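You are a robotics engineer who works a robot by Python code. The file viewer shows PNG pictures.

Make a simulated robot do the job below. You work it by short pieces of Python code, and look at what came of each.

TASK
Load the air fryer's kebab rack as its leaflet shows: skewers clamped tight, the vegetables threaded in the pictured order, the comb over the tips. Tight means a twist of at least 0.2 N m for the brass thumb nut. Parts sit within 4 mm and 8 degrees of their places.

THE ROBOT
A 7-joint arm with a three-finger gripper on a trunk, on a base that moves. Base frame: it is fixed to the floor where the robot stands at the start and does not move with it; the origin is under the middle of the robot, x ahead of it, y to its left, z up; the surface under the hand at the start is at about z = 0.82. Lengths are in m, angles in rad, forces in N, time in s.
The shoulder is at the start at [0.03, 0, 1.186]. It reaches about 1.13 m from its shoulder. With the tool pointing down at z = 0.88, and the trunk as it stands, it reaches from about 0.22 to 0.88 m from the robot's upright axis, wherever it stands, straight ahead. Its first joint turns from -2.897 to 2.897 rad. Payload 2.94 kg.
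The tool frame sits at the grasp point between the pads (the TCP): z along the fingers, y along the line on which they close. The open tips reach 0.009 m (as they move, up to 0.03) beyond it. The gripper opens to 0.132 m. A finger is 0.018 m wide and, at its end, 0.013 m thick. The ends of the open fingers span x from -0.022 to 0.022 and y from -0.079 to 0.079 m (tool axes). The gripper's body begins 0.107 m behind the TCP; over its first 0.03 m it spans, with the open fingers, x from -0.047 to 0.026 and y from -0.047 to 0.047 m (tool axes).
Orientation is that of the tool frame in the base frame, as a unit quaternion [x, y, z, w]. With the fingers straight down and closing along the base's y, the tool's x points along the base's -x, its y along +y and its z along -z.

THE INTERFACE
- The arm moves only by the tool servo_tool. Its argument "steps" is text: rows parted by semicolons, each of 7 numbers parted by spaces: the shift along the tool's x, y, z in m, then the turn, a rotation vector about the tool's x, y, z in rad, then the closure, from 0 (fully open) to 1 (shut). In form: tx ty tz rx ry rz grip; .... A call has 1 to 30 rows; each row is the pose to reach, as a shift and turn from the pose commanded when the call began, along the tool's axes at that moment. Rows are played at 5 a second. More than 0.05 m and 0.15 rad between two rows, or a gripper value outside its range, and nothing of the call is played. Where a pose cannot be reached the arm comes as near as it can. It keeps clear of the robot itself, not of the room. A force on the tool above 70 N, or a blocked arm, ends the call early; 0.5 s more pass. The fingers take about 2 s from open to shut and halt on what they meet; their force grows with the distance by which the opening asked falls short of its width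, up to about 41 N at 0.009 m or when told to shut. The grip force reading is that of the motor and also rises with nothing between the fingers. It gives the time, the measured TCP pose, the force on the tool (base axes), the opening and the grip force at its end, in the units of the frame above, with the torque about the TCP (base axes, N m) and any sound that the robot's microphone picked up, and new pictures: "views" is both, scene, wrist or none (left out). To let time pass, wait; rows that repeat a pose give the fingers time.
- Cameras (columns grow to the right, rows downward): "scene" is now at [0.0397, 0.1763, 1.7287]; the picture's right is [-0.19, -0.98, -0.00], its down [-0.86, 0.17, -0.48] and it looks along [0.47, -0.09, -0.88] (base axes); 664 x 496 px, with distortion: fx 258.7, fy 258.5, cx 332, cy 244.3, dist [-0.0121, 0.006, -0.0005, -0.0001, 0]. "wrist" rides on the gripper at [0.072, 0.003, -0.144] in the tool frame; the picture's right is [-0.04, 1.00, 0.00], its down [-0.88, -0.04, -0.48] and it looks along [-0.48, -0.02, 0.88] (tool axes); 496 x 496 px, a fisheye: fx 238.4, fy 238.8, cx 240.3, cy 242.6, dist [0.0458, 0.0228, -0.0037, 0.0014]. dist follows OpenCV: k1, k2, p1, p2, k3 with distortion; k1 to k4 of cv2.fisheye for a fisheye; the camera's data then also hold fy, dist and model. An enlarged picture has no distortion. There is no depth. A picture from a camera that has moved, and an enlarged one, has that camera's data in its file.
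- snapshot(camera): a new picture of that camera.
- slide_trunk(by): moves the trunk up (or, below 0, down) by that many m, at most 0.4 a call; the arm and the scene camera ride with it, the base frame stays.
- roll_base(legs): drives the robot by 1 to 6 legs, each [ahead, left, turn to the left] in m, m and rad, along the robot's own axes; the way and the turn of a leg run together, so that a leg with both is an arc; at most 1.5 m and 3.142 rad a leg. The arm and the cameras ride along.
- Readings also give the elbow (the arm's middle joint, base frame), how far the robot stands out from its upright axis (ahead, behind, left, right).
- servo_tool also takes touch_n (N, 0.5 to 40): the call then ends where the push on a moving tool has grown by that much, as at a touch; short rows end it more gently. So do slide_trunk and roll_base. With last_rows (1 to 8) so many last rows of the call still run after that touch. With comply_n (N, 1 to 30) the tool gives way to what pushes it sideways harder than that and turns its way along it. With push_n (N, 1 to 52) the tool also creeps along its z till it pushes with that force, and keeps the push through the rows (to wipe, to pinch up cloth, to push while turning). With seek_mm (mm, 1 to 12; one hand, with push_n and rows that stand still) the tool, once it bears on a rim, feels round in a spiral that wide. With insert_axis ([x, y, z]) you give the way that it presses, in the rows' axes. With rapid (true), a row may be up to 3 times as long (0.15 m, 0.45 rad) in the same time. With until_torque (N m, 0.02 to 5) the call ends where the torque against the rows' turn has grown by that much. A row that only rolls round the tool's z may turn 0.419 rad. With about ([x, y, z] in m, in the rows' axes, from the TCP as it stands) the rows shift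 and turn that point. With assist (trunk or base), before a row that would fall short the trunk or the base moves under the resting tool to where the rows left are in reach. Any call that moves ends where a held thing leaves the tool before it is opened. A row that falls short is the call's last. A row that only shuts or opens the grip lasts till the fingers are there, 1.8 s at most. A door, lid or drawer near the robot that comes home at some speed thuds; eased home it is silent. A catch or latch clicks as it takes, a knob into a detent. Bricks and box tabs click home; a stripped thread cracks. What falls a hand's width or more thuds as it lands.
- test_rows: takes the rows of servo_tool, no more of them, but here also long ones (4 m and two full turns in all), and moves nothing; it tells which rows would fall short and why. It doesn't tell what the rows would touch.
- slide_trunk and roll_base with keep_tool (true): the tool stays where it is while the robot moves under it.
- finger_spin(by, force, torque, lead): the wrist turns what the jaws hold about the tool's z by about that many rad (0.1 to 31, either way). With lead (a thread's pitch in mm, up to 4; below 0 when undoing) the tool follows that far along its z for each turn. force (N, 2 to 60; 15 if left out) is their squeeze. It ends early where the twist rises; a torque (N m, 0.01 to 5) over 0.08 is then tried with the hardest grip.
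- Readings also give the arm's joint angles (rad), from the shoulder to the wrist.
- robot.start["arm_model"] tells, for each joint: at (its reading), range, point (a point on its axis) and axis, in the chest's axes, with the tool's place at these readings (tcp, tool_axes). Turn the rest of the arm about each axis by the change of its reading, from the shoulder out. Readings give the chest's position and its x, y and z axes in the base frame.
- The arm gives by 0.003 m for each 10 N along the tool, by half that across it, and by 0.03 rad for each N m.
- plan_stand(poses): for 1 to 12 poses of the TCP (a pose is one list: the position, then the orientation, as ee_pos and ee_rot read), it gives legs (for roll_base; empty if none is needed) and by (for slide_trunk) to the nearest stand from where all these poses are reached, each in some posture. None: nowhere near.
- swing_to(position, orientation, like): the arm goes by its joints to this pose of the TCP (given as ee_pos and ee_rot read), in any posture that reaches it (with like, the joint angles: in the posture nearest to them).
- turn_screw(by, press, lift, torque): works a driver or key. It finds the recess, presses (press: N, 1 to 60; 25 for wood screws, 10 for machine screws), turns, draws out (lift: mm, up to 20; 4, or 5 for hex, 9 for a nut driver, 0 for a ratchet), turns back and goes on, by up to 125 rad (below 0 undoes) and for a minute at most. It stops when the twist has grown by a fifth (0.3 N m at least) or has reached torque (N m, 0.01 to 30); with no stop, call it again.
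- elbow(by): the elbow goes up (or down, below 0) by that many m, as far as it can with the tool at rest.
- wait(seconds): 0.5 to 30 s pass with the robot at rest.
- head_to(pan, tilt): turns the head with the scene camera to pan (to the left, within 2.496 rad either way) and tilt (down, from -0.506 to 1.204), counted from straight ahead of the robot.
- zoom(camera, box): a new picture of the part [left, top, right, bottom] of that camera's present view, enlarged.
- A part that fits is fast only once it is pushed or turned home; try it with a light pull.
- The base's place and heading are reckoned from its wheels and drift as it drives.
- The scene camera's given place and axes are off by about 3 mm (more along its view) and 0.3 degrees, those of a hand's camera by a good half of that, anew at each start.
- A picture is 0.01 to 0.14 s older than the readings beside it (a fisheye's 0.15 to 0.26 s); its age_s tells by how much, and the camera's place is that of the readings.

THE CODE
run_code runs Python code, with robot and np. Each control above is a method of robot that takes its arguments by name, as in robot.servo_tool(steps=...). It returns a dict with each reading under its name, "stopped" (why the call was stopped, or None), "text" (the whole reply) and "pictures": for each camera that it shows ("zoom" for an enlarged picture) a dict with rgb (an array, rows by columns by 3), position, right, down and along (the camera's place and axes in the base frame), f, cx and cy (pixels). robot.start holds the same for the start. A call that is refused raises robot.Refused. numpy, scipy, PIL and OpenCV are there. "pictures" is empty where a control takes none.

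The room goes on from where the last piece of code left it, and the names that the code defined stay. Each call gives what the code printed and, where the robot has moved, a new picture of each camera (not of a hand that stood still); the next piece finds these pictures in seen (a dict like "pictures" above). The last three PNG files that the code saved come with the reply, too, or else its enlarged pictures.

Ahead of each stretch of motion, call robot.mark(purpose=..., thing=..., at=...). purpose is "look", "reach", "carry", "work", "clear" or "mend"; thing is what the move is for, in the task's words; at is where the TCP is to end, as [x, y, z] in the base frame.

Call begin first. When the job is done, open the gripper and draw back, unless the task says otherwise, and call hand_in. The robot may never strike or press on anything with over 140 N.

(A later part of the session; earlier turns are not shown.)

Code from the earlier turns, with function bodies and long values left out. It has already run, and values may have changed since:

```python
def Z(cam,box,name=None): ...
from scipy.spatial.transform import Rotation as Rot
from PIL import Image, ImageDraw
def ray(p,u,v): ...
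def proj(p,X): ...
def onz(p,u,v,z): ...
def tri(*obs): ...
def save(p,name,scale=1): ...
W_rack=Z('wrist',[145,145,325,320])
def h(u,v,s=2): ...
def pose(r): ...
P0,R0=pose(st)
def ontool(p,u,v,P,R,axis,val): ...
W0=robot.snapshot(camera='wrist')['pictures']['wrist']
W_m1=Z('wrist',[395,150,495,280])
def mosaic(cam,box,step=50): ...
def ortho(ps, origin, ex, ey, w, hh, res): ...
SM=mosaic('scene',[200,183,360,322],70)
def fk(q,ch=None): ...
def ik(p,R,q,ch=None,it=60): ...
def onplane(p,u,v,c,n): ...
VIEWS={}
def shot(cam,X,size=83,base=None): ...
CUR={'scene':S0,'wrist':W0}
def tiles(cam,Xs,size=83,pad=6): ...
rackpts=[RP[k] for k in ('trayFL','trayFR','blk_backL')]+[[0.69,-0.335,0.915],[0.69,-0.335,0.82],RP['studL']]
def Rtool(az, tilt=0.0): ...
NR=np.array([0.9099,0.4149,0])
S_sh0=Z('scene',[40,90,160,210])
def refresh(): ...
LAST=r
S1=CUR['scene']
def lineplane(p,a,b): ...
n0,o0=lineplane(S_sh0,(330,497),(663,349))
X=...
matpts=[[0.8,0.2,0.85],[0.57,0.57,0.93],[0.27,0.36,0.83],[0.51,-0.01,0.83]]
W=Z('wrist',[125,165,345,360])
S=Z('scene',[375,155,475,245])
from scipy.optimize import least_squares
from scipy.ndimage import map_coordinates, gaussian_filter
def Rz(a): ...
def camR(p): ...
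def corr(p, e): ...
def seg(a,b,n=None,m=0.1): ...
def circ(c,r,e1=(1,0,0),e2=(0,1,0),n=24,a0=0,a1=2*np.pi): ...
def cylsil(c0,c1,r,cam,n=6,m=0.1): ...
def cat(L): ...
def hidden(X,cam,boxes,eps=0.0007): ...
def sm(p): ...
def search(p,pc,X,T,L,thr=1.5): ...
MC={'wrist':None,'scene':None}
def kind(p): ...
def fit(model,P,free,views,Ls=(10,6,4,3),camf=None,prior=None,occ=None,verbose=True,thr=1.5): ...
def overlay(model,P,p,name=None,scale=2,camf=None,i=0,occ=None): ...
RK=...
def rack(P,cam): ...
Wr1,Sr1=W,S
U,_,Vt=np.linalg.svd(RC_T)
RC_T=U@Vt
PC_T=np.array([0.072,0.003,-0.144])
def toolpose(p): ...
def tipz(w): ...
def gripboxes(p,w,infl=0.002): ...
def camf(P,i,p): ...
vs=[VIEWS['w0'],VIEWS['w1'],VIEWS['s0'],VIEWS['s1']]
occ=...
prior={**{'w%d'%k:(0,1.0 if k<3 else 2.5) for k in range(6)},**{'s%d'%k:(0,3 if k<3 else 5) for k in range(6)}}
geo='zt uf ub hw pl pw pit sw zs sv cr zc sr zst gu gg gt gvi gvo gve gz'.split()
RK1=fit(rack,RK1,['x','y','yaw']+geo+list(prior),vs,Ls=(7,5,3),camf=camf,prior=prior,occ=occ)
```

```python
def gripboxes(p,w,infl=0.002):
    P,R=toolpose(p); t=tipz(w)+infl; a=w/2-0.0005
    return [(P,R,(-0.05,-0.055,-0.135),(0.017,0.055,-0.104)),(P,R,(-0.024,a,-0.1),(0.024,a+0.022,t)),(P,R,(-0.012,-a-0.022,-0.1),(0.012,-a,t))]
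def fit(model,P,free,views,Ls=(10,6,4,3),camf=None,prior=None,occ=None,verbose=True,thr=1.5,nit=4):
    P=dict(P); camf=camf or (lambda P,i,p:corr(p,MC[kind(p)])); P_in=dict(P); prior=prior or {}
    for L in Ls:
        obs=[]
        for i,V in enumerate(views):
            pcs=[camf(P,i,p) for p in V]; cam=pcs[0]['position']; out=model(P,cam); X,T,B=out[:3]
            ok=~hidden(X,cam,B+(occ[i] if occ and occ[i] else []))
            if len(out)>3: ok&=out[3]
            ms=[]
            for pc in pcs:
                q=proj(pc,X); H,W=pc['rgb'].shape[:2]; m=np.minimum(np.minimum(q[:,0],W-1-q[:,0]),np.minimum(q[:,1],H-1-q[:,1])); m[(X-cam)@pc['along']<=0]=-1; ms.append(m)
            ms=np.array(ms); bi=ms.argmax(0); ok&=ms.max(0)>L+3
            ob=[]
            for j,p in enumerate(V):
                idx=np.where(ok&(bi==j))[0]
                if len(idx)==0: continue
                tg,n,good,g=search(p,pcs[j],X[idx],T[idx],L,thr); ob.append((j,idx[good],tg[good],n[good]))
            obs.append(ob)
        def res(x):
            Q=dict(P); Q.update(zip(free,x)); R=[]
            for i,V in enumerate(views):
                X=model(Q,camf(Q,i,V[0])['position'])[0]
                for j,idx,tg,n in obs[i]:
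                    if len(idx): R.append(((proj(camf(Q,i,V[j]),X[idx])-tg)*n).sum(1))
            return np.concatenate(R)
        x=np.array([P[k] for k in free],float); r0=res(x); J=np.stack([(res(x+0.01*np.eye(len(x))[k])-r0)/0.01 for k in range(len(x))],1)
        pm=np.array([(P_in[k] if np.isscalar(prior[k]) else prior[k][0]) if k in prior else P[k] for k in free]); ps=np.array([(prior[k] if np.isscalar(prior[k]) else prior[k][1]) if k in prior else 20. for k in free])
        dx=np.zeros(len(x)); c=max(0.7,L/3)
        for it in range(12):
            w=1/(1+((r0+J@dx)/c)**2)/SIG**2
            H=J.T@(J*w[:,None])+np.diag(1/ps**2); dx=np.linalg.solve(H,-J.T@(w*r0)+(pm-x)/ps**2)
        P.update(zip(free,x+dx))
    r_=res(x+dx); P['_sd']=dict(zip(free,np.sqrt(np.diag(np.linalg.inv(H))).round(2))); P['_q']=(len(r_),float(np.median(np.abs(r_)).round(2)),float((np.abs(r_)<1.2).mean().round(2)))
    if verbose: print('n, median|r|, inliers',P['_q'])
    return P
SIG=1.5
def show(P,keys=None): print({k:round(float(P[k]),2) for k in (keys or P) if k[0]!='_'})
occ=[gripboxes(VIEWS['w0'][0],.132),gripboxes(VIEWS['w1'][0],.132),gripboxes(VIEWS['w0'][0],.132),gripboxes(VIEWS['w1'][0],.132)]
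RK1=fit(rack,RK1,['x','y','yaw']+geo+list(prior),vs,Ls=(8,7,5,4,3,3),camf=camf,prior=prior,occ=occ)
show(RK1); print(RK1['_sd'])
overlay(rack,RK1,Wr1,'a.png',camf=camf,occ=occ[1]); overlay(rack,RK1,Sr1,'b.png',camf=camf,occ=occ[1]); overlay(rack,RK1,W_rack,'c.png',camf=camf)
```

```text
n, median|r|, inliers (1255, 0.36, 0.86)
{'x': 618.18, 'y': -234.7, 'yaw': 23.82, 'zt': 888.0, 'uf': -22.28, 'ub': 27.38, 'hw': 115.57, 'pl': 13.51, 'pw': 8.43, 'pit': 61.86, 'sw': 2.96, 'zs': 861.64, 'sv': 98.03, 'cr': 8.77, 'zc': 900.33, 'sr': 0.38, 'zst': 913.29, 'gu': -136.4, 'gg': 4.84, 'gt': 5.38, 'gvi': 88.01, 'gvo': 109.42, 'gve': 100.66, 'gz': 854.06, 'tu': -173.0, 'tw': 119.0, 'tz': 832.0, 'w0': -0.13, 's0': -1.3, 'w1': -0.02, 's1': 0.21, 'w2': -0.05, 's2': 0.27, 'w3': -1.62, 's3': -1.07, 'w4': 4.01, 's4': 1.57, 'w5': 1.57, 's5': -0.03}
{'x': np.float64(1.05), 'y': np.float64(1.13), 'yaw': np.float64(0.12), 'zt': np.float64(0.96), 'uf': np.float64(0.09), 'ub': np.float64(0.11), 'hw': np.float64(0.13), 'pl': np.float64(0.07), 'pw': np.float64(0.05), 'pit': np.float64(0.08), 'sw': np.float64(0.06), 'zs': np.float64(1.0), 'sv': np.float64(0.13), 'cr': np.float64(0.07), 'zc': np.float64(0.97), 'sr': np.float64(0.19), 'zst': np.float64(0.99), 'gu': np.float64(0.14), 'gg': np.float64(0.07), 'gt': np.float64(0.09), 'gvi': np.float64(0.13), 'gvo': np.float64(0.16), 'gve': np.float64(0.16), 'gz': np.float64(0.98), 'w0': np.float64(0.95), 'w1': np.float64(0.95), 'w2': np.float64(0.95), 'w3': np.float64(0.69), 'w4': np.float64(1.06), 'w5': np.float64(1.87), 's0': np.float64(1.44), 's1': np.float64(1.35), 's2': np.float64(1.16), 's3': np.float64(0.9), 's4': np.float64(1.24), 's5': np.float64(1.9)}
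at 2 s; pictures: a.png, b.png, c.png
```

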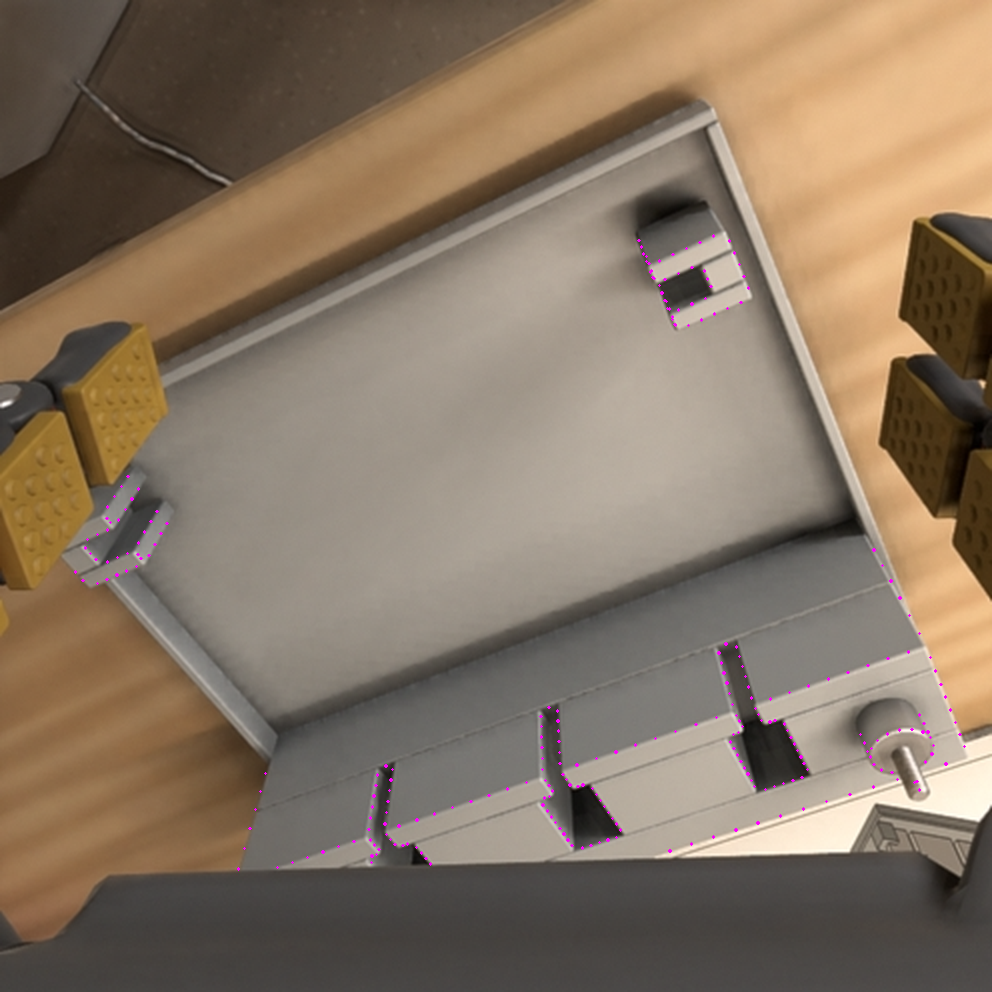

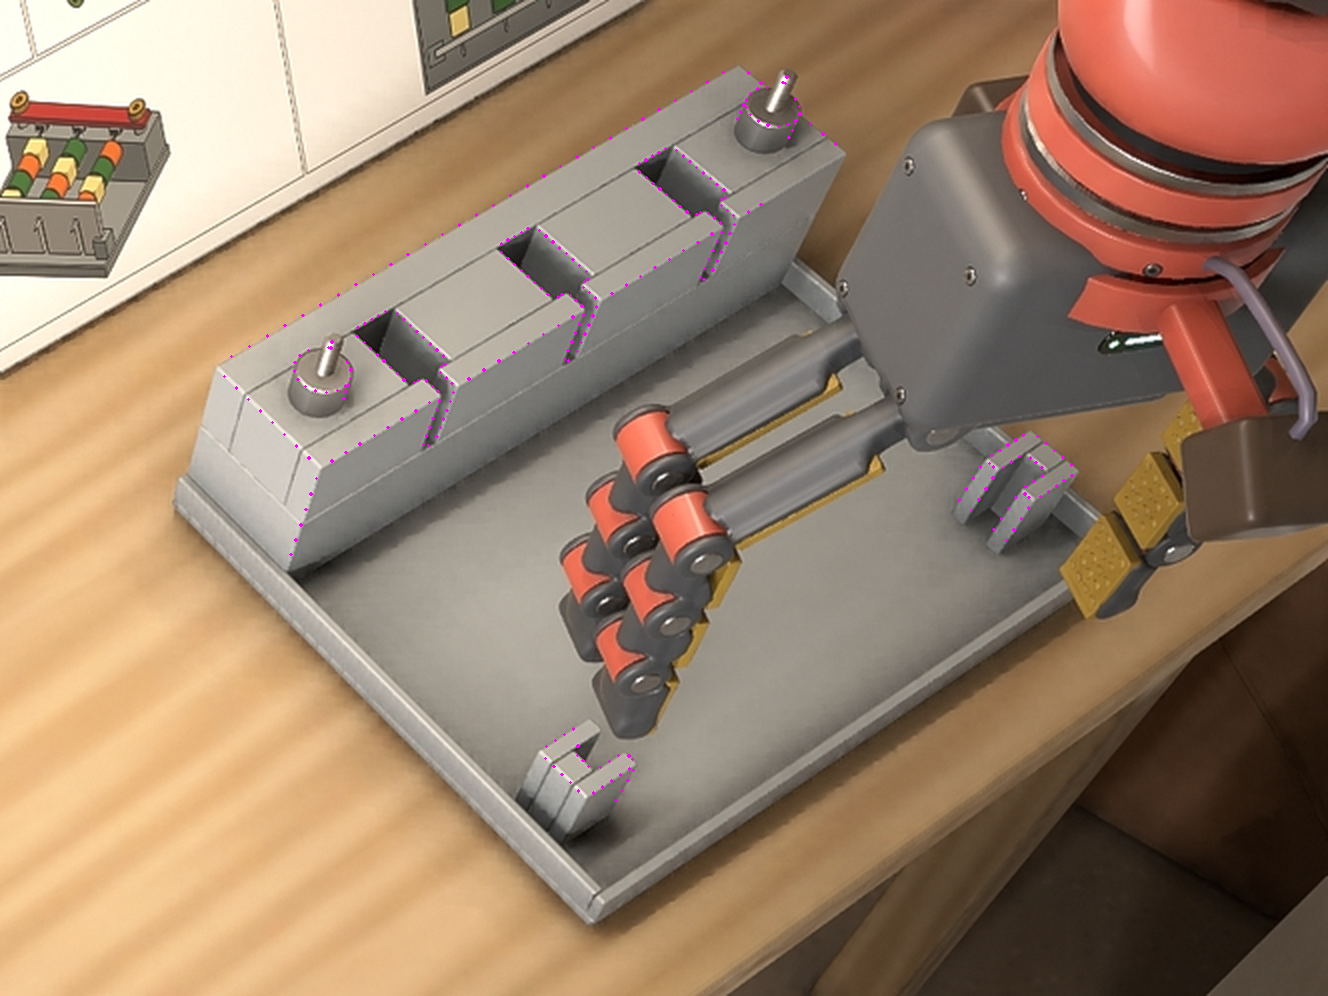

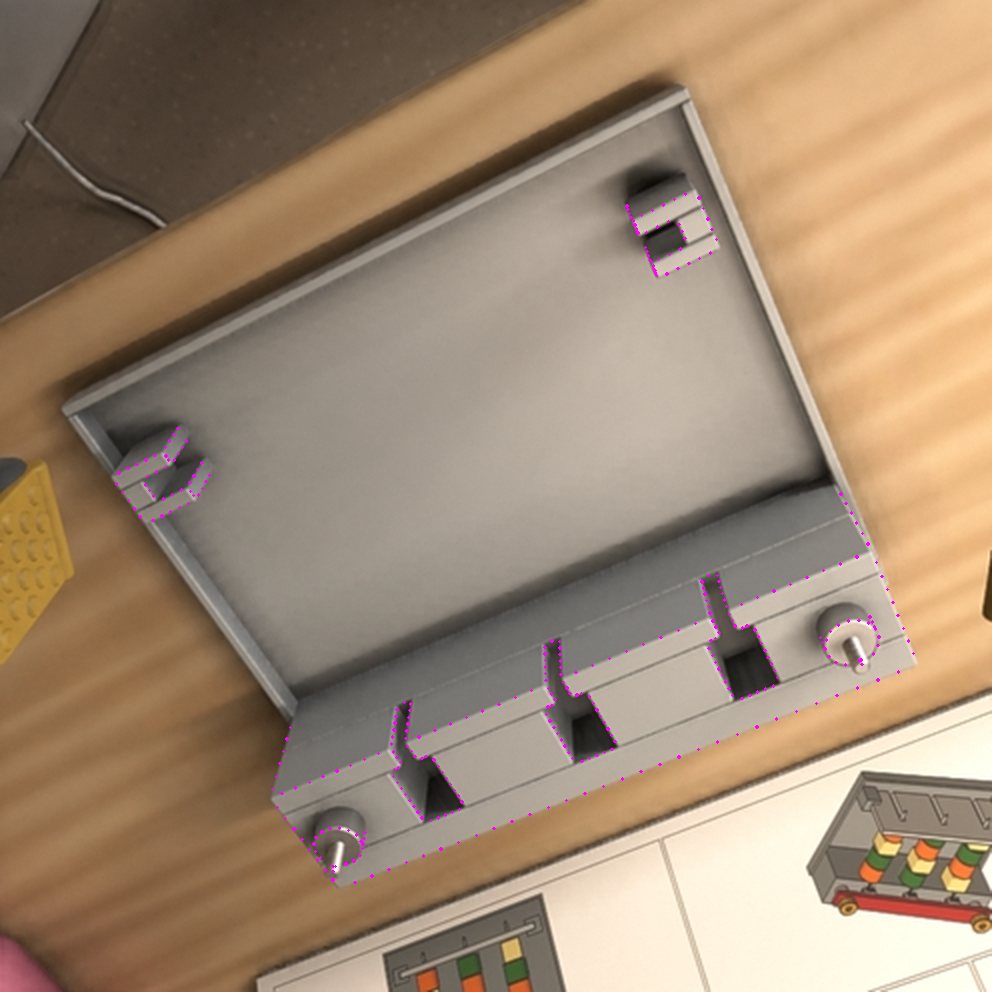

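```python
MC['wrist']=[RK1['w%d'%k] for k in range(6)]; MC['scene']=[RK1['s%d'%k] for k in range(6)]
def frame(P):
    o=np.array([P['x'],P['y'],P['z']])*1e-3; R=Rot.from_euler('ZYX',[P['yaw'],P.get('pitch',0),P.get('roll',0)],degrees=True).as_matrix()
    if '_T' in P: o=P['_T'][0]+P['_T'][1]@o; R=P['_T'][1]@R
    return o,R
def boxedges(lo,hi,n=6,m=0.15):
    L=[]
    for ax in range(3):
        a,b=[k for k in range(3) if k!=ax]
        for s in (lo[a],hi[a]):
            for t in (lo[b],hi[b]):
                p=np.zeros(3); p[a]=s; p[b]=t; q=p.copy(); p[ax]=lo[ax]; q[ax]=hi[ax]; L.append(seg(p,q,n if np.isscalar(n) else n[ax],m))
    return L
def skewer(P,cam):
    # origin: middle of the handle's top; x toward the tip
    o,R=frame(P); c=(cam-o)@R*1e3; lo=(-P['hl'],-P['hw'],-P['hh']); hi=(P['hl'],P['hw'],0)
    L=boxedges(lo,hi,(8,5,10)); L+=cylsil((P['hl']+2,0,-P['rd']),(P['len']-7,0,-P['rd']),P['rr'],c,20,.02)
    X,T=cat(L); return o+X@R.T*1e-3,T@R.T,[(o,R,np.array(lo)*1e-3,np.array(hi)*1e-3)]
SKD=dict(hl=12,hw=7,hh=40,rd=26,rr=2,len=146,pitch=0,roll=0)
SK={}
for n,(x,y,yaw) in dict(A=(410.5,263,114),B=(450,329,35),C=(712,316,-61)).items():
    P=dict(SKD,x=x,y=y,z=872,yaw=yaw)
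    vs=[VIEWS['s0m'],VIEWS['s1m'],VIEWS['w0m']]
    P=fit(skewer,P,['x','y','z','yaw'],vs,Ls=(10,7,5),prior={'z':2})
    P=fit(skewer,P,['x','y','z','yaw','hl','hw','hh','rd','rr'],vs,Ls=(5,4,3),prior={'rr':.2})
    show(P); SK[n]=P
ims=[overlay(skewer,SK[n],shot('scene',frame(SK[n])[0]+frame(SK[n])[1][:,0]*0.06-[0,0,.02],70),scale=1) for n in 'ABC']
def sheet(ims,name,cols=2):
    w=max(i.width for i in ims); hh=max(i.height for i in ims); rows=(len(ims)+cols-1)//cols
    S=Image.new('RGB',(w*cols,hh*rows))
    for k,i in enumerate(ims): S.paste(i,((k%cols)*w,(k//cols)*hh))
    S.save(name)
sheet(ims+[overlay(skewer,SK['A'],W_m1,scale=1)],'a.png')
```

```text
n, median|r|, inliers (304, 1.4, 0.45)
n, median|r|, inliers (303, 0.18, 0.93)
{'hl': 12.74, 'hw': 7.72, 'hh': 39.16, 'rd': 22.73, 'rr': 1.53, 'len': 146.0, 'pitch': 0.0, 'roll': 0.0, 'x': 410.67, 'y': 262.31, 'z': 871.42, 'yaw': 113.88}
n, median|r|, inliers (303, 1.17, 0.52)
n, median|r|, inliers (301, 0.37, 0.9)
{'hl': 12.67, 'hw': 7.82, 'hh': 39.12, 'rd': 25.45, 'rr': 1.87, 'len': 146.0, 'pitch': 0.0, 'roll': 0.0, 'x': 449.99, 'y': 328.05, 'z': 871.81, 'yaw': 35.08}
n, median|r|, inliers (301, 1.42, 0.45)
n, median|r|, inliers (300, 0.43, 0.95)
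{'hl': 12.79, 'hw': 7.7, 'hh': 38.77, 'rd': 21.08, 'rr': 0.83, 'len': 146.0, 'pitch': 0.0, 'roll': 0.0, 'x': 706.33, 'y': 313.53, 'z': 871.68, 'yaw': -59.96}
at 2 s; pictures: a.png
```

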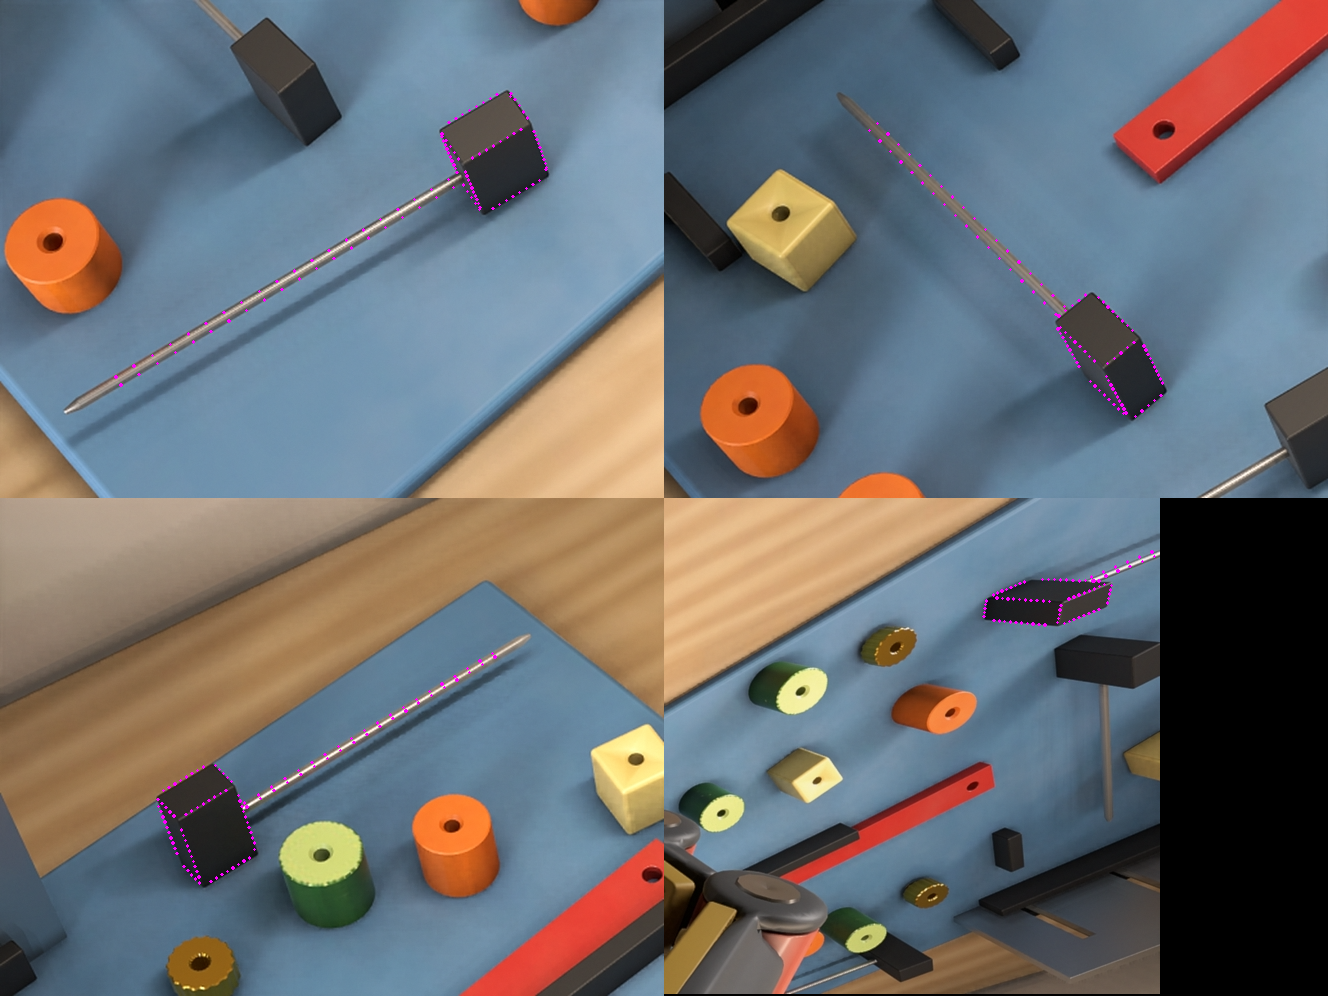

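```python
from scipy.ndimage import gaussian_filter1d
from scipy.spatial.transform import Slerp
STATE={'g':0.0}
def here():
    return toolpose(CUR['wrist'])
def mkrows(P,R,poses):
    out=[]; prev=np.zeros(3)
    for p,Rr,g in poses:
        t=R.T@(p-P); rv=Rot.from_matrix(R.T@Rr).as_rotvec(); a=np.linalg.norm(rv)
        if a>1e-6:
            alt=rv*(a-2*np.pi)/a
            if np.linalg.norm(alt-prev)<np.linalg.norm(rv-prev): rv=alt
        prev=rv; out.append(' '.join('%.5f'%v for v in np.r_[t,rv,np.clip(g,0,1)]))
    return '; '.join(out)
def path(wps,v=0.04,w=0.13,sig=0.7,start=None):
    P,R=start or here(); g=STATE['g']; keys=[(P,R,g)]; ts=[0.]
    for wp in wps:
        p=np.array(wp[0],float); Rr=wp[1] if wp[1] is not None else keys[-1][1]; gg=wp[2] if len(wp)>2 and wp[2] is not None else keys[-1][2]
        vv=wp[3] if len(wp)>3 else v
        d=max(np.linalg.norm(p-keys[-1][0])/vv,np.linalg.norm(Rot.from_matrix(keys[-1][1].T@Rr).as_rotvec())/w,abs(gg-keys[-1][2])/0.1,0.05)
        keys.append((p,Rr,gg)); ts.append(ts[-1]+d)
    pad=2*sig; n=max(1,int(np.ceil(ts[-1]+2*pad-0.6))); tt=np.arange(-3*pad-1,ts[-1]+3*pad+1,0.02); tc=np.clip(tt,0,ts[-1])
    pos=np.stack([np.interp(tc,ts,[k[0][i] for k in keys]) for i in range(3)],1); gs=np.interp(tc,ts,[k[2] for k in keys])
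    q=Slerp(ts,Rot.from_matrix([k[1] for k in keys]))(tc).as_quat()
    for i in range(1,len(q)):
        if q[i]@q[i-1]<0: q[i]=-q[i]
    if sig>0: pos=gaussian_filter1d(pos,sig/0.02,axis=0,mode='nearest'); q=gaussian_filter1d(q,sig/0.02,axis=0,mode='nearest')
    T=np.linspace(-pad+0.3,ts[-1]+pad-0.3,n+1)[1:] if sig>0 else np.linspace(0,ts[-1],n+1)[1:]
    idx=np.clip(np.searchsorted(tt,T),0,len(tt)-1)
    poses=[(pos[i],Rot.from_quat(q[i]).as_matrix(),gs[i]) for i in idx]; poses[-1]=keys[-1]
    return poses
def brief(r,tgt=None):
    P,R=here()
    s='t %.1f stop=%s | P %s F %s T %s w %.4f gf %.1f | q %s elbow %s trunk %s'%(r['time_s'],r['stopped'],(P*1e3).round(1),r['force'],r['ft_torque'],r['width'],r['grasp_force'],np.round(r['joint angles'],2),np.round(r['elbow'],2),r['trunk travel left (down, up)'][0])
    if tgt is not None: s+=' | err mm %s mrad %s'%(((P-tgt[0])*1e3).round(1),(Rot.from_matrix(R@tgt[1].T).as_rotvec()*1e3).round(1))
    print(s)
    known=('time_s','ee_pos','ee_rot','force:','ft_torque','width','grasp_force','joint angles','elbow','trunk travel','robot x','stands out','chest ','head pan')
    for l in r['text'].split('\n'):
        if l.strip() and not l.startswith(known): print('   >',l)
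LOG=[]
def run(poses,base=None,**kw):
    global LAST
    P,R=base or here()
    r=robot.servo_tool(steps=mkrows(P,R,poses),views='none',**kw); LAST=r; STATE['g']=poses[-1][2]
    refresh(); LOG.append((r['ee_pos'],r['ee_rot'],CUR['wrist']['position'],camR(CUR['wrist']))); brief(r,poses[-1]); return r
def check(poses):
    P,R=here(); t=robot.test_rows(steps=mkrows(P,R,poses))['text']; print(len(poses),'rows:',t); return 'every row is in reach' in t
def go(wps,v=0.04,w=0.13,sig=0.7,test=True,**kw):
    poses=path(wps,v,w,sig)
    if test and len(poses)>6 and not check(poses): return None
    return run(poses,**kw)
P=SK['A']; tgt=np.array([P['x']*1e-3,P['y']*1e-3,0.928])
robot.mark(purpose='reach',thing='skewer',at=[tgt[0],tgt[1],0.89])
r=go([([0.42,0.15,0.945],Rtool(125),0.68),(tgt,Rtool(P['yaw']),0.68)])
a=Z('wrist',[160,120,340,300]); save(a,'a.png',2)
```

```text
15 rows: every row is in reach
t 6.5 stop=None | P [411.  262.2 932.1] F [-0.1, 0.7, 0.6] T [0.02, 0.03, 0.05] w 0.0422 gf 0.1 | q [-0.61 -0.02  0.44  1.89 -0.    0.83  1.76] elbow [0.13 0.07 1.45] trunk -0.1 | err mm [ 0.3 -0.1  4.1] mrad [-3.  -2.3 -1.2]
   > joints allow a turn about the tool's z of: [1.222, -4.712]
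at 7 s; pictures: scene, wrist, a.png
```

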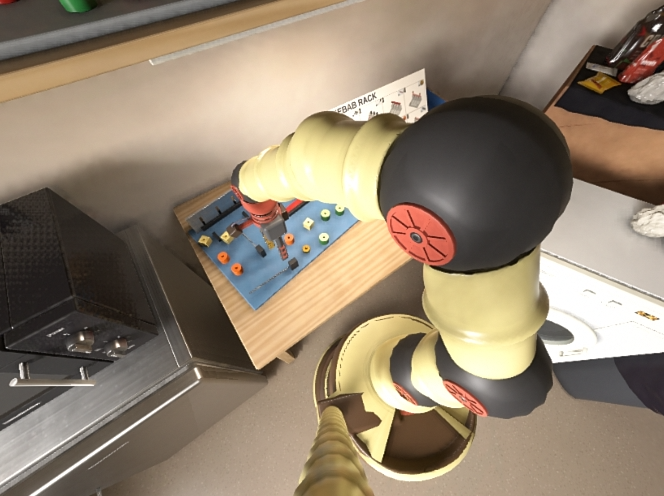

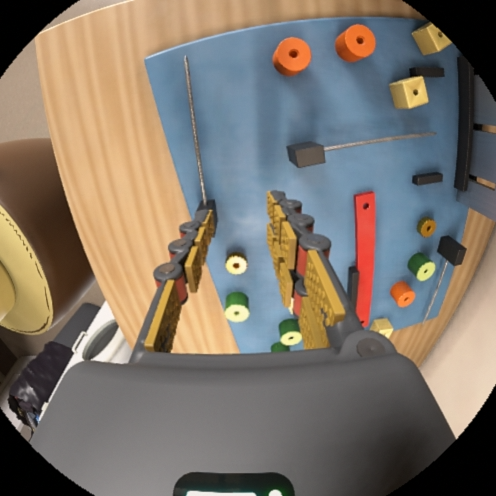

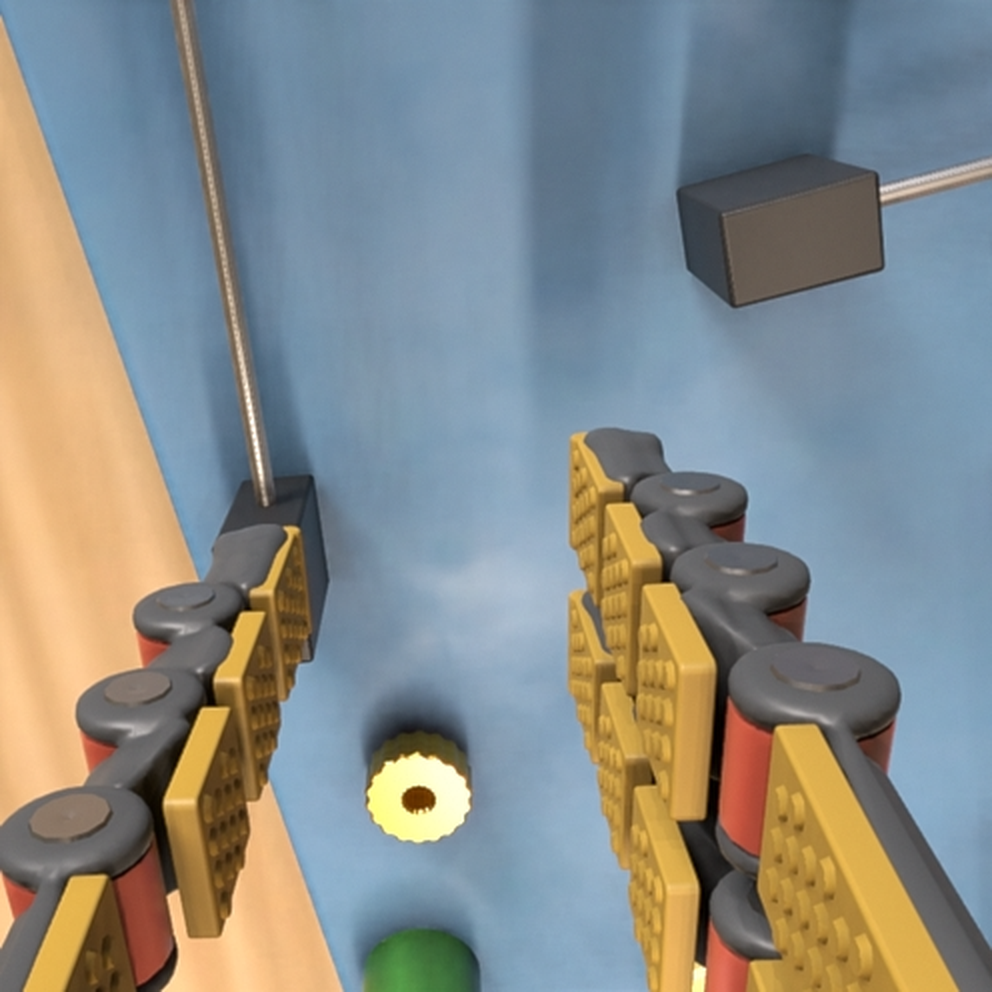

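```python
print(r['text'])
print({k:v for k,v in CUR['wrist'].items() if k not in('rgb','_sm')})
print({k:v for k,v in a.items() if k not in('rgb','_sm')})
print(proj(a,[[0.4107,0.2623,0.8715],[0.450,0.328,0.8718],[0.4371,0.1864,0.845]])*2)
overlay(skewer,SK['A'],a,'a.png'); s=shot('scene',[0.41,0.26,0.9],90); overlay(skewer,SK['A'],s,'b.png')
```

```text
time_s: 6.5
ee_pos: [0.4099, 0.2617, 0.9329]
ee_rot: [0.546, 0.838, 0.0, 0.002]
force: [-0.1, 0.7, 0.6]
ft_torque: [0.02, 0.03, 0.05]
width: 0.0422
grasp_force: 0.1
joint angles: [-0.606, -0.024, 0.436, 1.894, -0.005, 0.831, 1.765]
elbow: [0.1311, 0.0693, 1.4511]
joints allow a turn about the tool's z of: [1.222, -4.712]
trunk travel left (down, up): [-0.1, 0.44]
robot x, y, heading: [0.0011, -0.0004, 0.006]
stands out: [0.475, 0.27, 0.355, 0.27]
chest position: [0.0033, 0.0028, 1.0358]
chest axes: [[1.0, 0.0, -0.0028], [0.0, 1.0, -0.0025], [0.0028, 0.0025, 1.0]]
head pan, tilt: [-0.194, 1.065]
{'position': array([0.3843, 0.3297, 1.0758]), 'right': array([0.9316, 0.3634, 0.0029]), 'down': array([ 0.3177, -0.8182,  0.4791]), 'along': array([ 0.1765, -0.4454, -0.8777]), 'f': 238.4, 'cx': 240.3, 'cy': 242.6, 'fy': 238.8, 'dist': array([ 0.0458,  0.0228, -0.0037,  0.0014]), 'model': 'fisheye', 'age_s': 0.213}
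{'position': array([0.3843, 0.3297, 1.0758]), 'right': array([0.9316, 0.3634, 0.0029]), 'down': array([ 0.3177, -0.8182,  0.4791]), 'along': array([ 0.1765, -0.4454, -0.8777]), 'f': 580.6, 'cx': 218.6, 'cy': 343.3, 'age_s': 0.213}
[[434.5336 500.2264]
 [801.1851 228.7269]
 [422.2235 785.3454]]
at 7 s; pictures: a.png, b.png
```

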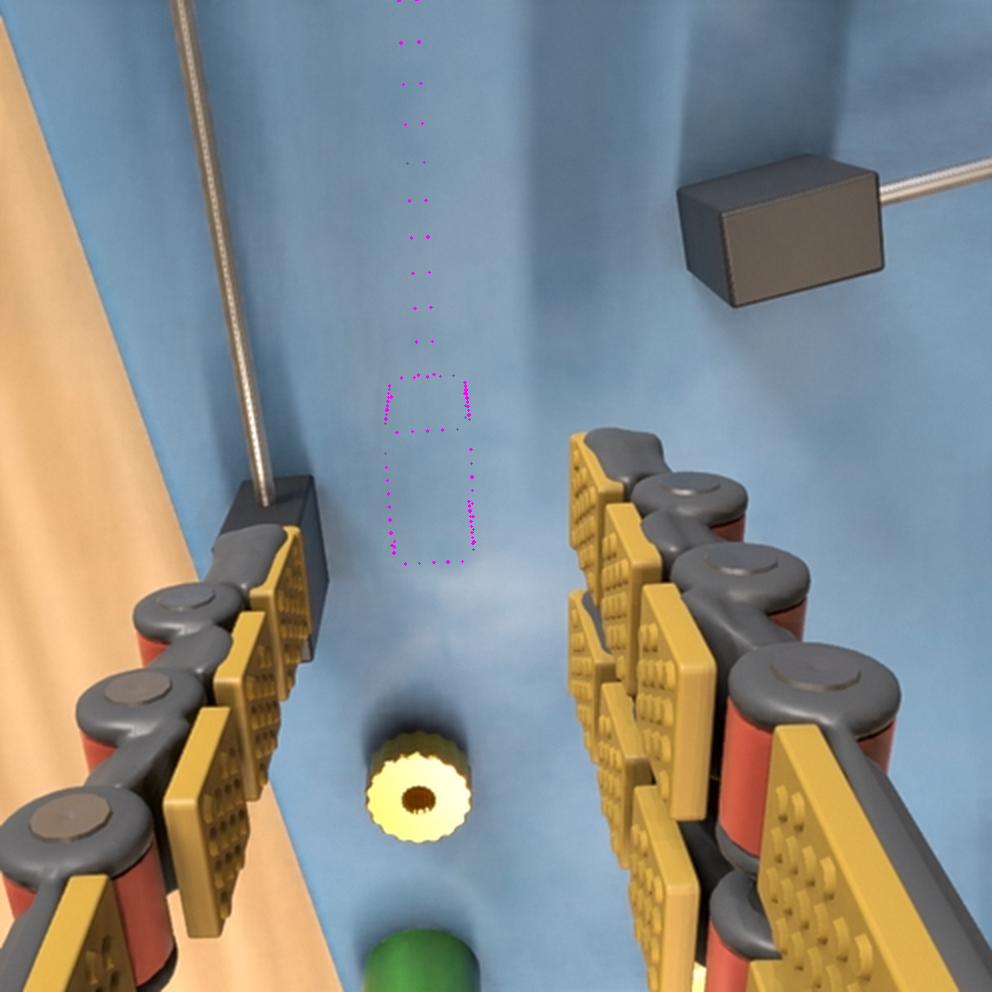

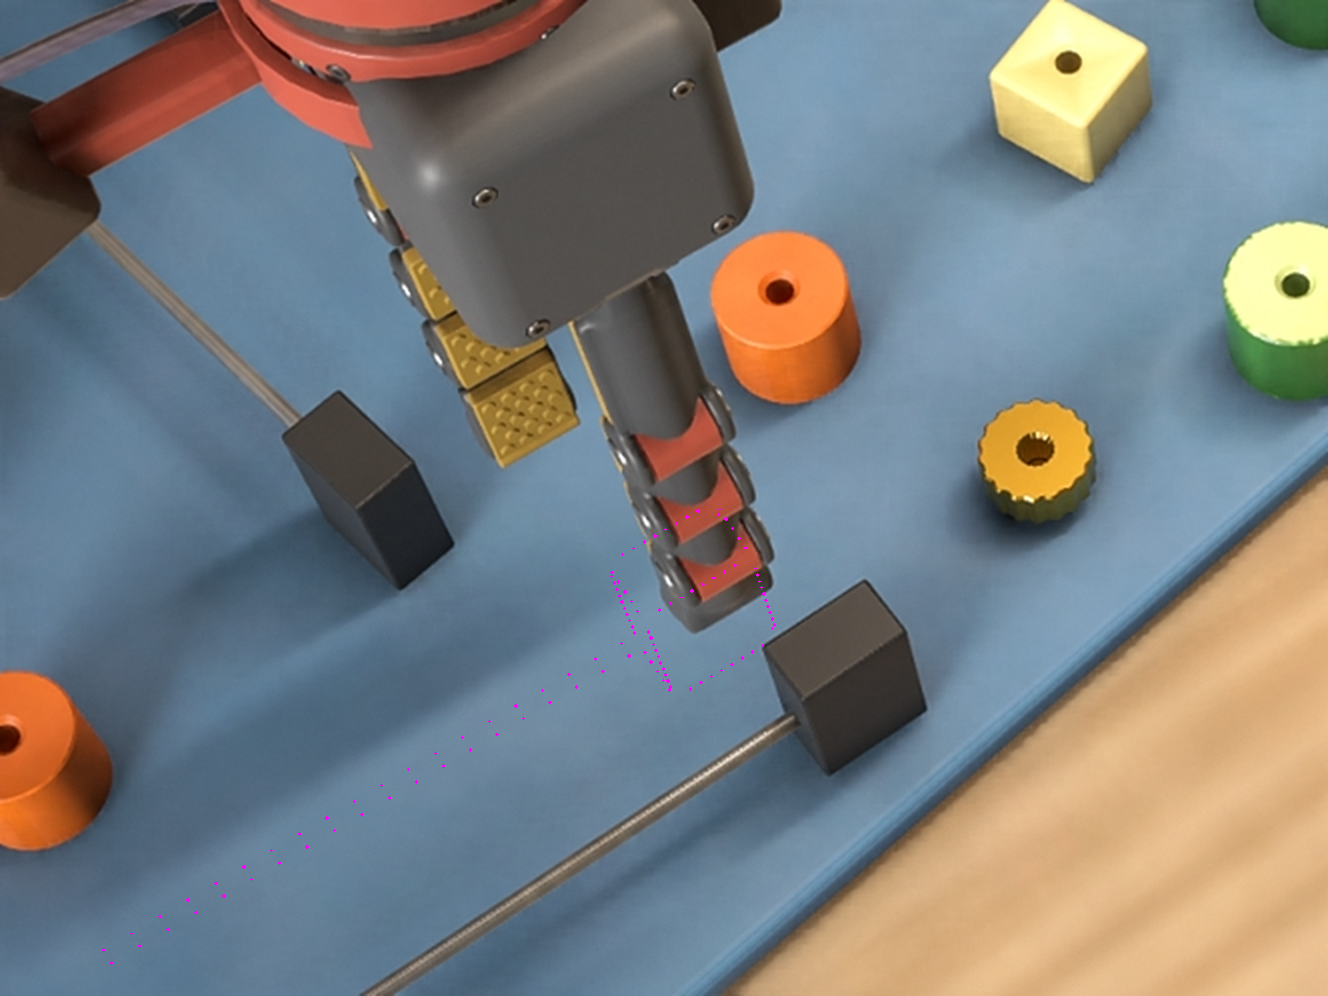

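```python
X1=tri((corr(s,MC['scene']),*h(836,640)),(corr(a,MC['wrist']),*h(265,598))); print(X1, onz(corr(s,MC['scene']),*h(836,640),0.8715))
P=dict(SK['A']); X=onz(corr(s,MC['scene']),*h(836,640),0.8715); P.update(x=X[0]*1e3,y=X[1]*1e3,yaw=117)
def skpts(P):
    o,R=frame(P); return [o+R@np.array(v)*1e-3 for v in [(-15,-10,0),(-15,10,0),(15,10,0),(15,-10,0),(-15,-10,-40),(-15,10,-40),(150,5,-24),(150,-5,-24)]]
vs=[tiles('wrist',skpts(P)),tiles('scene',skpts(P),100)]; occ=[gripboxes(CUR['wrist'],.042)]*2
P=fit(skewer,P,['x','y','yaw'],vs,Ls=(20,12,7,4),occ=occ)
P=fit(skewer,P,['x','y','z','yaw','rd','rr'],vs,Ls=(4,3),occ=occ); show(P); SK['A']=P
overlay(skewer,P,a,'a.png',occ=occ[0]); overlay(skewer,P,s,'b.png')
VIEWS['w2m']=tiles('wrist',[[0.75,0.2,0.85],[0.57,0.55,0.85],[0.39,0.42,0.83],[0.45,0.1,0.83]],100)
Ph,Rh=here(); ac=corr(a,MC['wrist'])
for n,uv,y in (('A_tip_hi',(571,436),.0211),('A_tip_lo',(570,540),.0211),('B_tip_hi',(570,594),.0211),('B_tip_lo',(569,692),.0211),('T_tip_hi',(300,528),-.0211)):
    print(n,ontool(ac,*h(*uv),Ph,Rh,1,y), ontool(ac,*h(*uv),Ph,Rh,0,{'A_tip_hi':.022,'A_tip_lo':.004,'B_tip_hi':-.004,'B_tip_lo':-.022,'T_tip_hi':.009}[n]))
```

```text
(array([0.3876, 0.2322, 0.8703]), [np.float64(0.8), np.float64(0.8)]) [0.3863 0.2326 0.8715]
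n, median|r|, inliers (189, 1.32, 0.42)
n, median|r|, inliers (187, 0.44, 0.8)
{'hl': 12.74, 'hw': 7.72, 'hh': 39.16, 'rd': 22.25, 'rr': 1.33, 'len': 146.0, 'pitch': 0.0, 'roll': 0.0, 'x': 387.74, 'y': 232.77, 'z': 870.03, 'yaw': 116.61}
A_tip_hi [0.0229 0.0211 0.0211] [0.022  0.0214 0.024 ]
A_tip_lo [0.0069 0.0211 0.0208] [0.004  0.0219 0.0282]
B_tip_hi [-0.0016  0.0211  0.0199] [-0.004   0.0217  0.0252]
B_tip_lo [-0.0187  0.0211  0.0196] [-0.022   0.0218  0.0256]
T_tip_hi [ 0.0062 -0.0211  0.0328] [ 0.009  -0.0201  0.0253]
at 7 s; pictures: a.png, b.png
```

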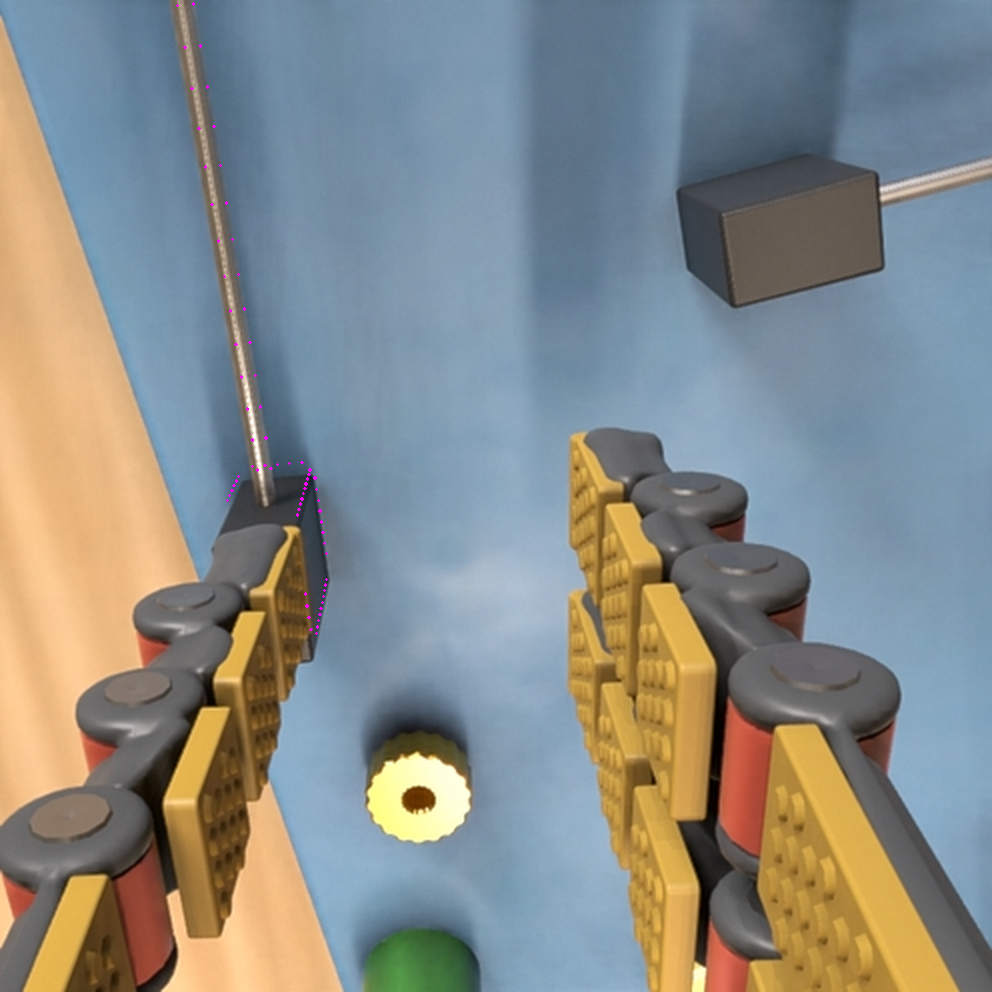

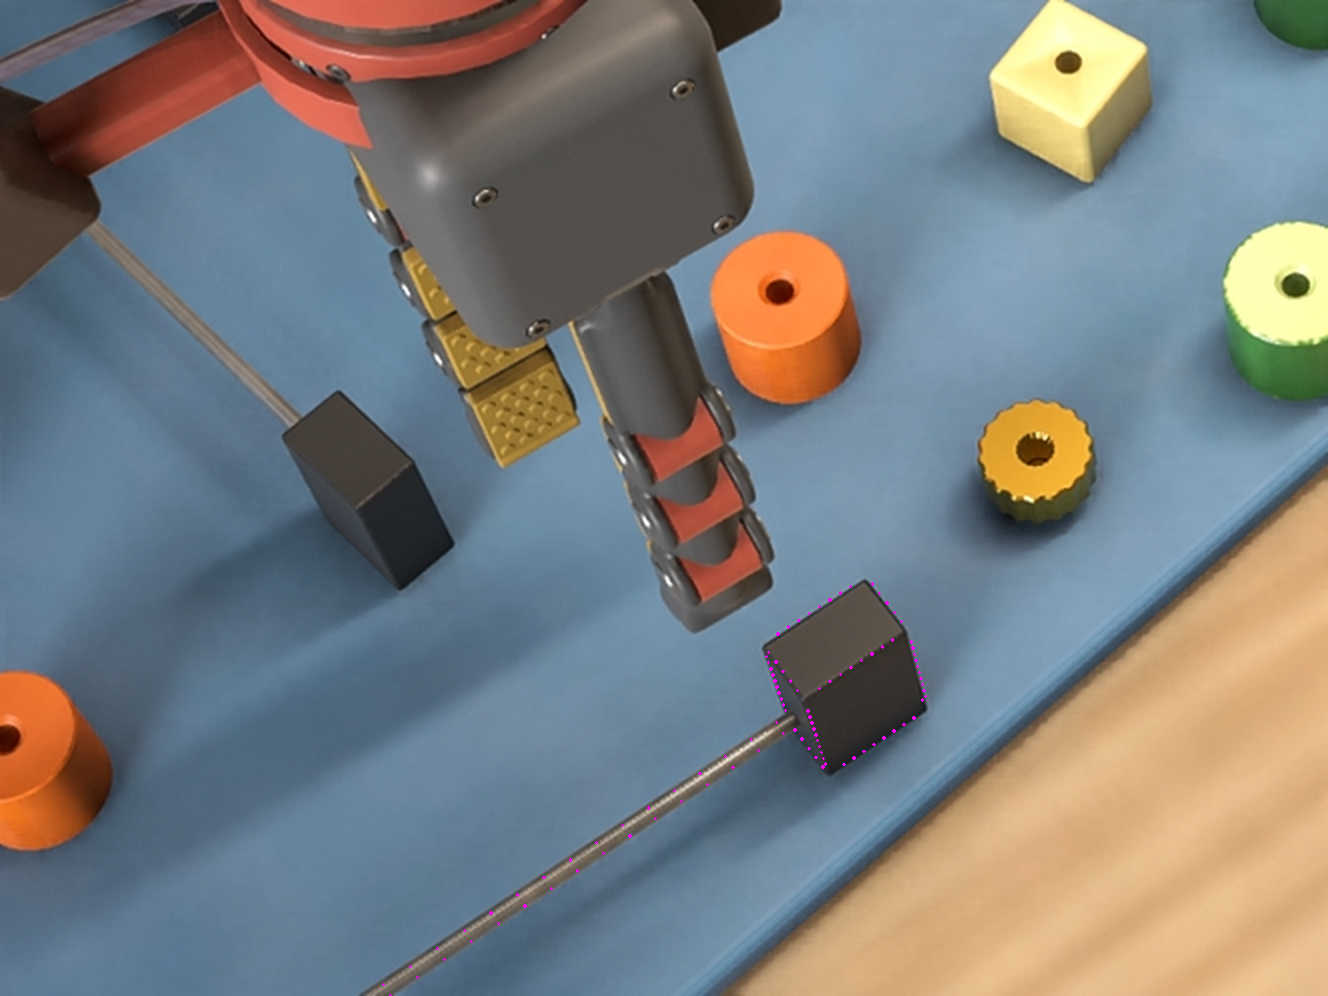

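```python
def cylhid(X,c,r,z0,z1):
    # local coords; hidden by upright cylinder
    d=c-X; a=d[:,0]**2+d[:,1]**2+1e-12; b=X[:,0]*d[:,0]+X[:,1]*d[:,1]; cc=X[:,0]**2+X[:,1]**2-(r-.6)**2; D=b*b-a*cc; s=np.sqrt(np.maximum(D,0))
    t1=(-b-s)/a; t2=(-b+s)/a; dz=np.where(np.abs(d[:,2])<1e-9,1e-9,d[:,2]); u1=(z0+.4-X[:,2])/dz; u2=(z1-.4-X[:,2])/dz
    tn=np.maximum(t1,np.minimum(u1,u2)); tf=np.minimum(t2,np.maximum(u1,u2)); return (D>0)&(tn<tf)&(tf>0)
def veg(P,cam):
    # origin: middle of the top face; z up its axis
    o,R=frame(P); c=(cam-o)@R*1e3; r,H=P['r'],P['H']; B=[]
    L=[circ((0,0,-P['hd']),P['hr'],n=16)]
    if P.get('_cube'):
        L+=boxedges((-r,-r,-H),(r,r,0),7,.17); B=[(o,R,np.array([-r,-r,-H])*1e-3,np.array([r,r,-P['hd']])*1e-3)]; X,T=cat(L); vis=~hidden(X,c,[(np.zeros(3),np.eye(3),(-r,-r,-H),(r,r,0))],.7); vis[:16]=c[2]>0
    else:
        L+=[circ((0,0,0),r,n=32),circ((0,0,-H),r,n=32)]+cylsil((0,0,0),(0,0,-H),r,c,7,.12); X,T=cat(L); vis=~cylhid(X,c,r,-H,0); vis[:16]=c[2]>0
    return o+X@R.T*1e-3,T@R.T,[],vis
VG={}
for n,(x,y,yaw) in dict(Y1=(527.5,507,-28),Y2=(527.5,436.5,-44),Y3=(530.5,164.5,-44),Y4=(708,147,20),O1=(454.5,447,0),O2=(406,405,0),O3=(483,236,0),O4=(688.5,221.5,0),G1=(683.5,271.5,0),G2=(555,102,0),G3=(568,48.5,0),G4=(463,123.5,0),N1=(437,186.4,0),N2=(647.8,322,0)).items():
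    P=dict(x=x,y=y,z=856,yaw=yaw,r=dict(Y=13,O=15,G=15.5,N=12)[n[0]],H=25,hr=3,hd=1.3,_cube=n[0]=='Y')
    if n[0]=='N': P.update(z=845.5,H=14,hd=0)
    X=onz(corr(SM[0],MC['scene']),*proj(SM[0],[x*1e-3,y*1e-3,(P['z']-2)*1e-3])[0],P['z']*1e-3); P['x'],P['y']=X[:2]*1e3
    vs=[VIEWS['s0m'],VIEWS['s1m']]
    P=fit(veg,P,['x','y']+(['yaw'] if P['_cube'] else []),vs,Ls=(8,6,4),verbose=False)
    P=fit(veg,P,['x','y','r','H','hr','hd']+(['yaw'] if P['_cube'] else []),vs,Ls=(4,3,3),verbose=False); VG[n]=P; print(n,P['_q'],end=' '); show(P)
ims=[]
for n in VG:
    p=[t for t in VIEWS['w2m']]; X=frame(VG[n])[0]
    ms=[np.abs(proj(t,X)[0]-248).max() for t in p]; t=p[int(np.argmin(ms))]
    if min(ms)>240: continue
    I=overlay(veg,VG[n],t,scale=1.5); u,v=proj(t,X)[0]*1.5; ims.append(I.crop((int(u-150),int(v-150),int(u+150),int(v+150))))
sheet(ims,'a.png',4)
```

```text
Y1 (158, 0.35, 0.97) {'x': 525.53, 'y': 505.85, 'z': 856.0, 'yaw': -26.95, 'r': 13.08, 'H': 23.92, 'hr': 2.98, 'hd': 0.45}
Y2 (155, 0.18, 0.97) {'x': 525.46, 'y': 435.63, 'z': 856.0, 'yaw': -44.05, 'r': 13.28, 'H': 23.12, 'hr': 2.97, 'hd': 0.17}
Y3 (158, 0.4, 0.95) {'x': 528.32, 'y': 164.32, 'z': 856.0, 'yaw': -41.41, 'r': 13.11, 'H': 24.12, 'hr': 2.93, 'hd': 0.22}
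Y4 (158, 0.37, 0.85) {'x': 705.07, 'y': 147.25, 'z': 856.0, 'yaw': 21.51, 'r': 13.15, 'H': 23.52, 'hr': 2.94, 'hd': 0.2}
O1 (160, 0.19, 0.99) {'x': 452.88, 'y': 446.31, 'z': 856.0, 'yaw': 0.0, 'r': 14.99, 'H': 24.32, 'hr': 3.06, 'hd': 0.96}
O2 (160, 0.14, 0.98) {'x': 404.65, 'y': 404.81, 'z': 856.0, 'yaw': 0.0, 'r': 14.97, 'H': 24.51, 'hr': 3.05, 'hd': 0.98}
O3 (162, 0.16, 0.99) {'x': 480.95, 'y': 235.86, 'z': 856.0, 'yaw': 0.0, 'r': 14.98, 'H': 24.45, 'hr': 3.02, 'hd': 1.01}
O4 (162, 0.13, 1.0) {'x': 685.83, 'y': 221.23, 'z': 856.0, 'yaw': 0.0, 'r': 14.93, 'H': 24.43, 'hr': 3.07, 'hd': 0.97}
G1 (162, 0.21, 0.94) {'x': 681.15, 'y': 271.41, 'z': 856.0, 'yaw': 0.0, 'r': 15.64, 'H': 25.15, 'hr': 3.04, 'hd': 0.99}
G2 (162, 0.31, 0.9) {'x': 552.78, 'y': 102.16, 'z': 856.0, 'yaw': 0.0, 'r': 15.59, 'H': 25.31, 'hr': 2.95, 'hd': 1.02}
G3 (161, 0.28, 0.93) {'x': 565.48, 'y': 48.9, 'z': 856.0, 'yaw': 0.0, 'r': 15.58, 'H': 25.4, 'hr': 2.99, 'hd': 1.05}
G4 (162, 0.36, 0.91) {'x': 460.99, 'y': 124.01, 'z': 856.0, 'yaw': 0.0, 'r': 15.57, 'H': 25.47, 'hr': 2.99, 'hd': 0.95}
N1 (162, 0.36, 0.85) {'x': 436.5, 'y': 186.34, 'z': 845.5, 'yaw': 0.0, 'r': 11.89, 'H': 11.58, 'hr': 3.94, 'hd': -0.07}
N2 (161, 0.31, 0.88) {'x': 646.16, 'y': 321.43, 'z': 845.5, 'yaw': 0.0, 'r': 12.35, 'H': 10.16, 'hr': 3.38, 'hd': 0.11}
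at 7 s; pictures: a.png
```

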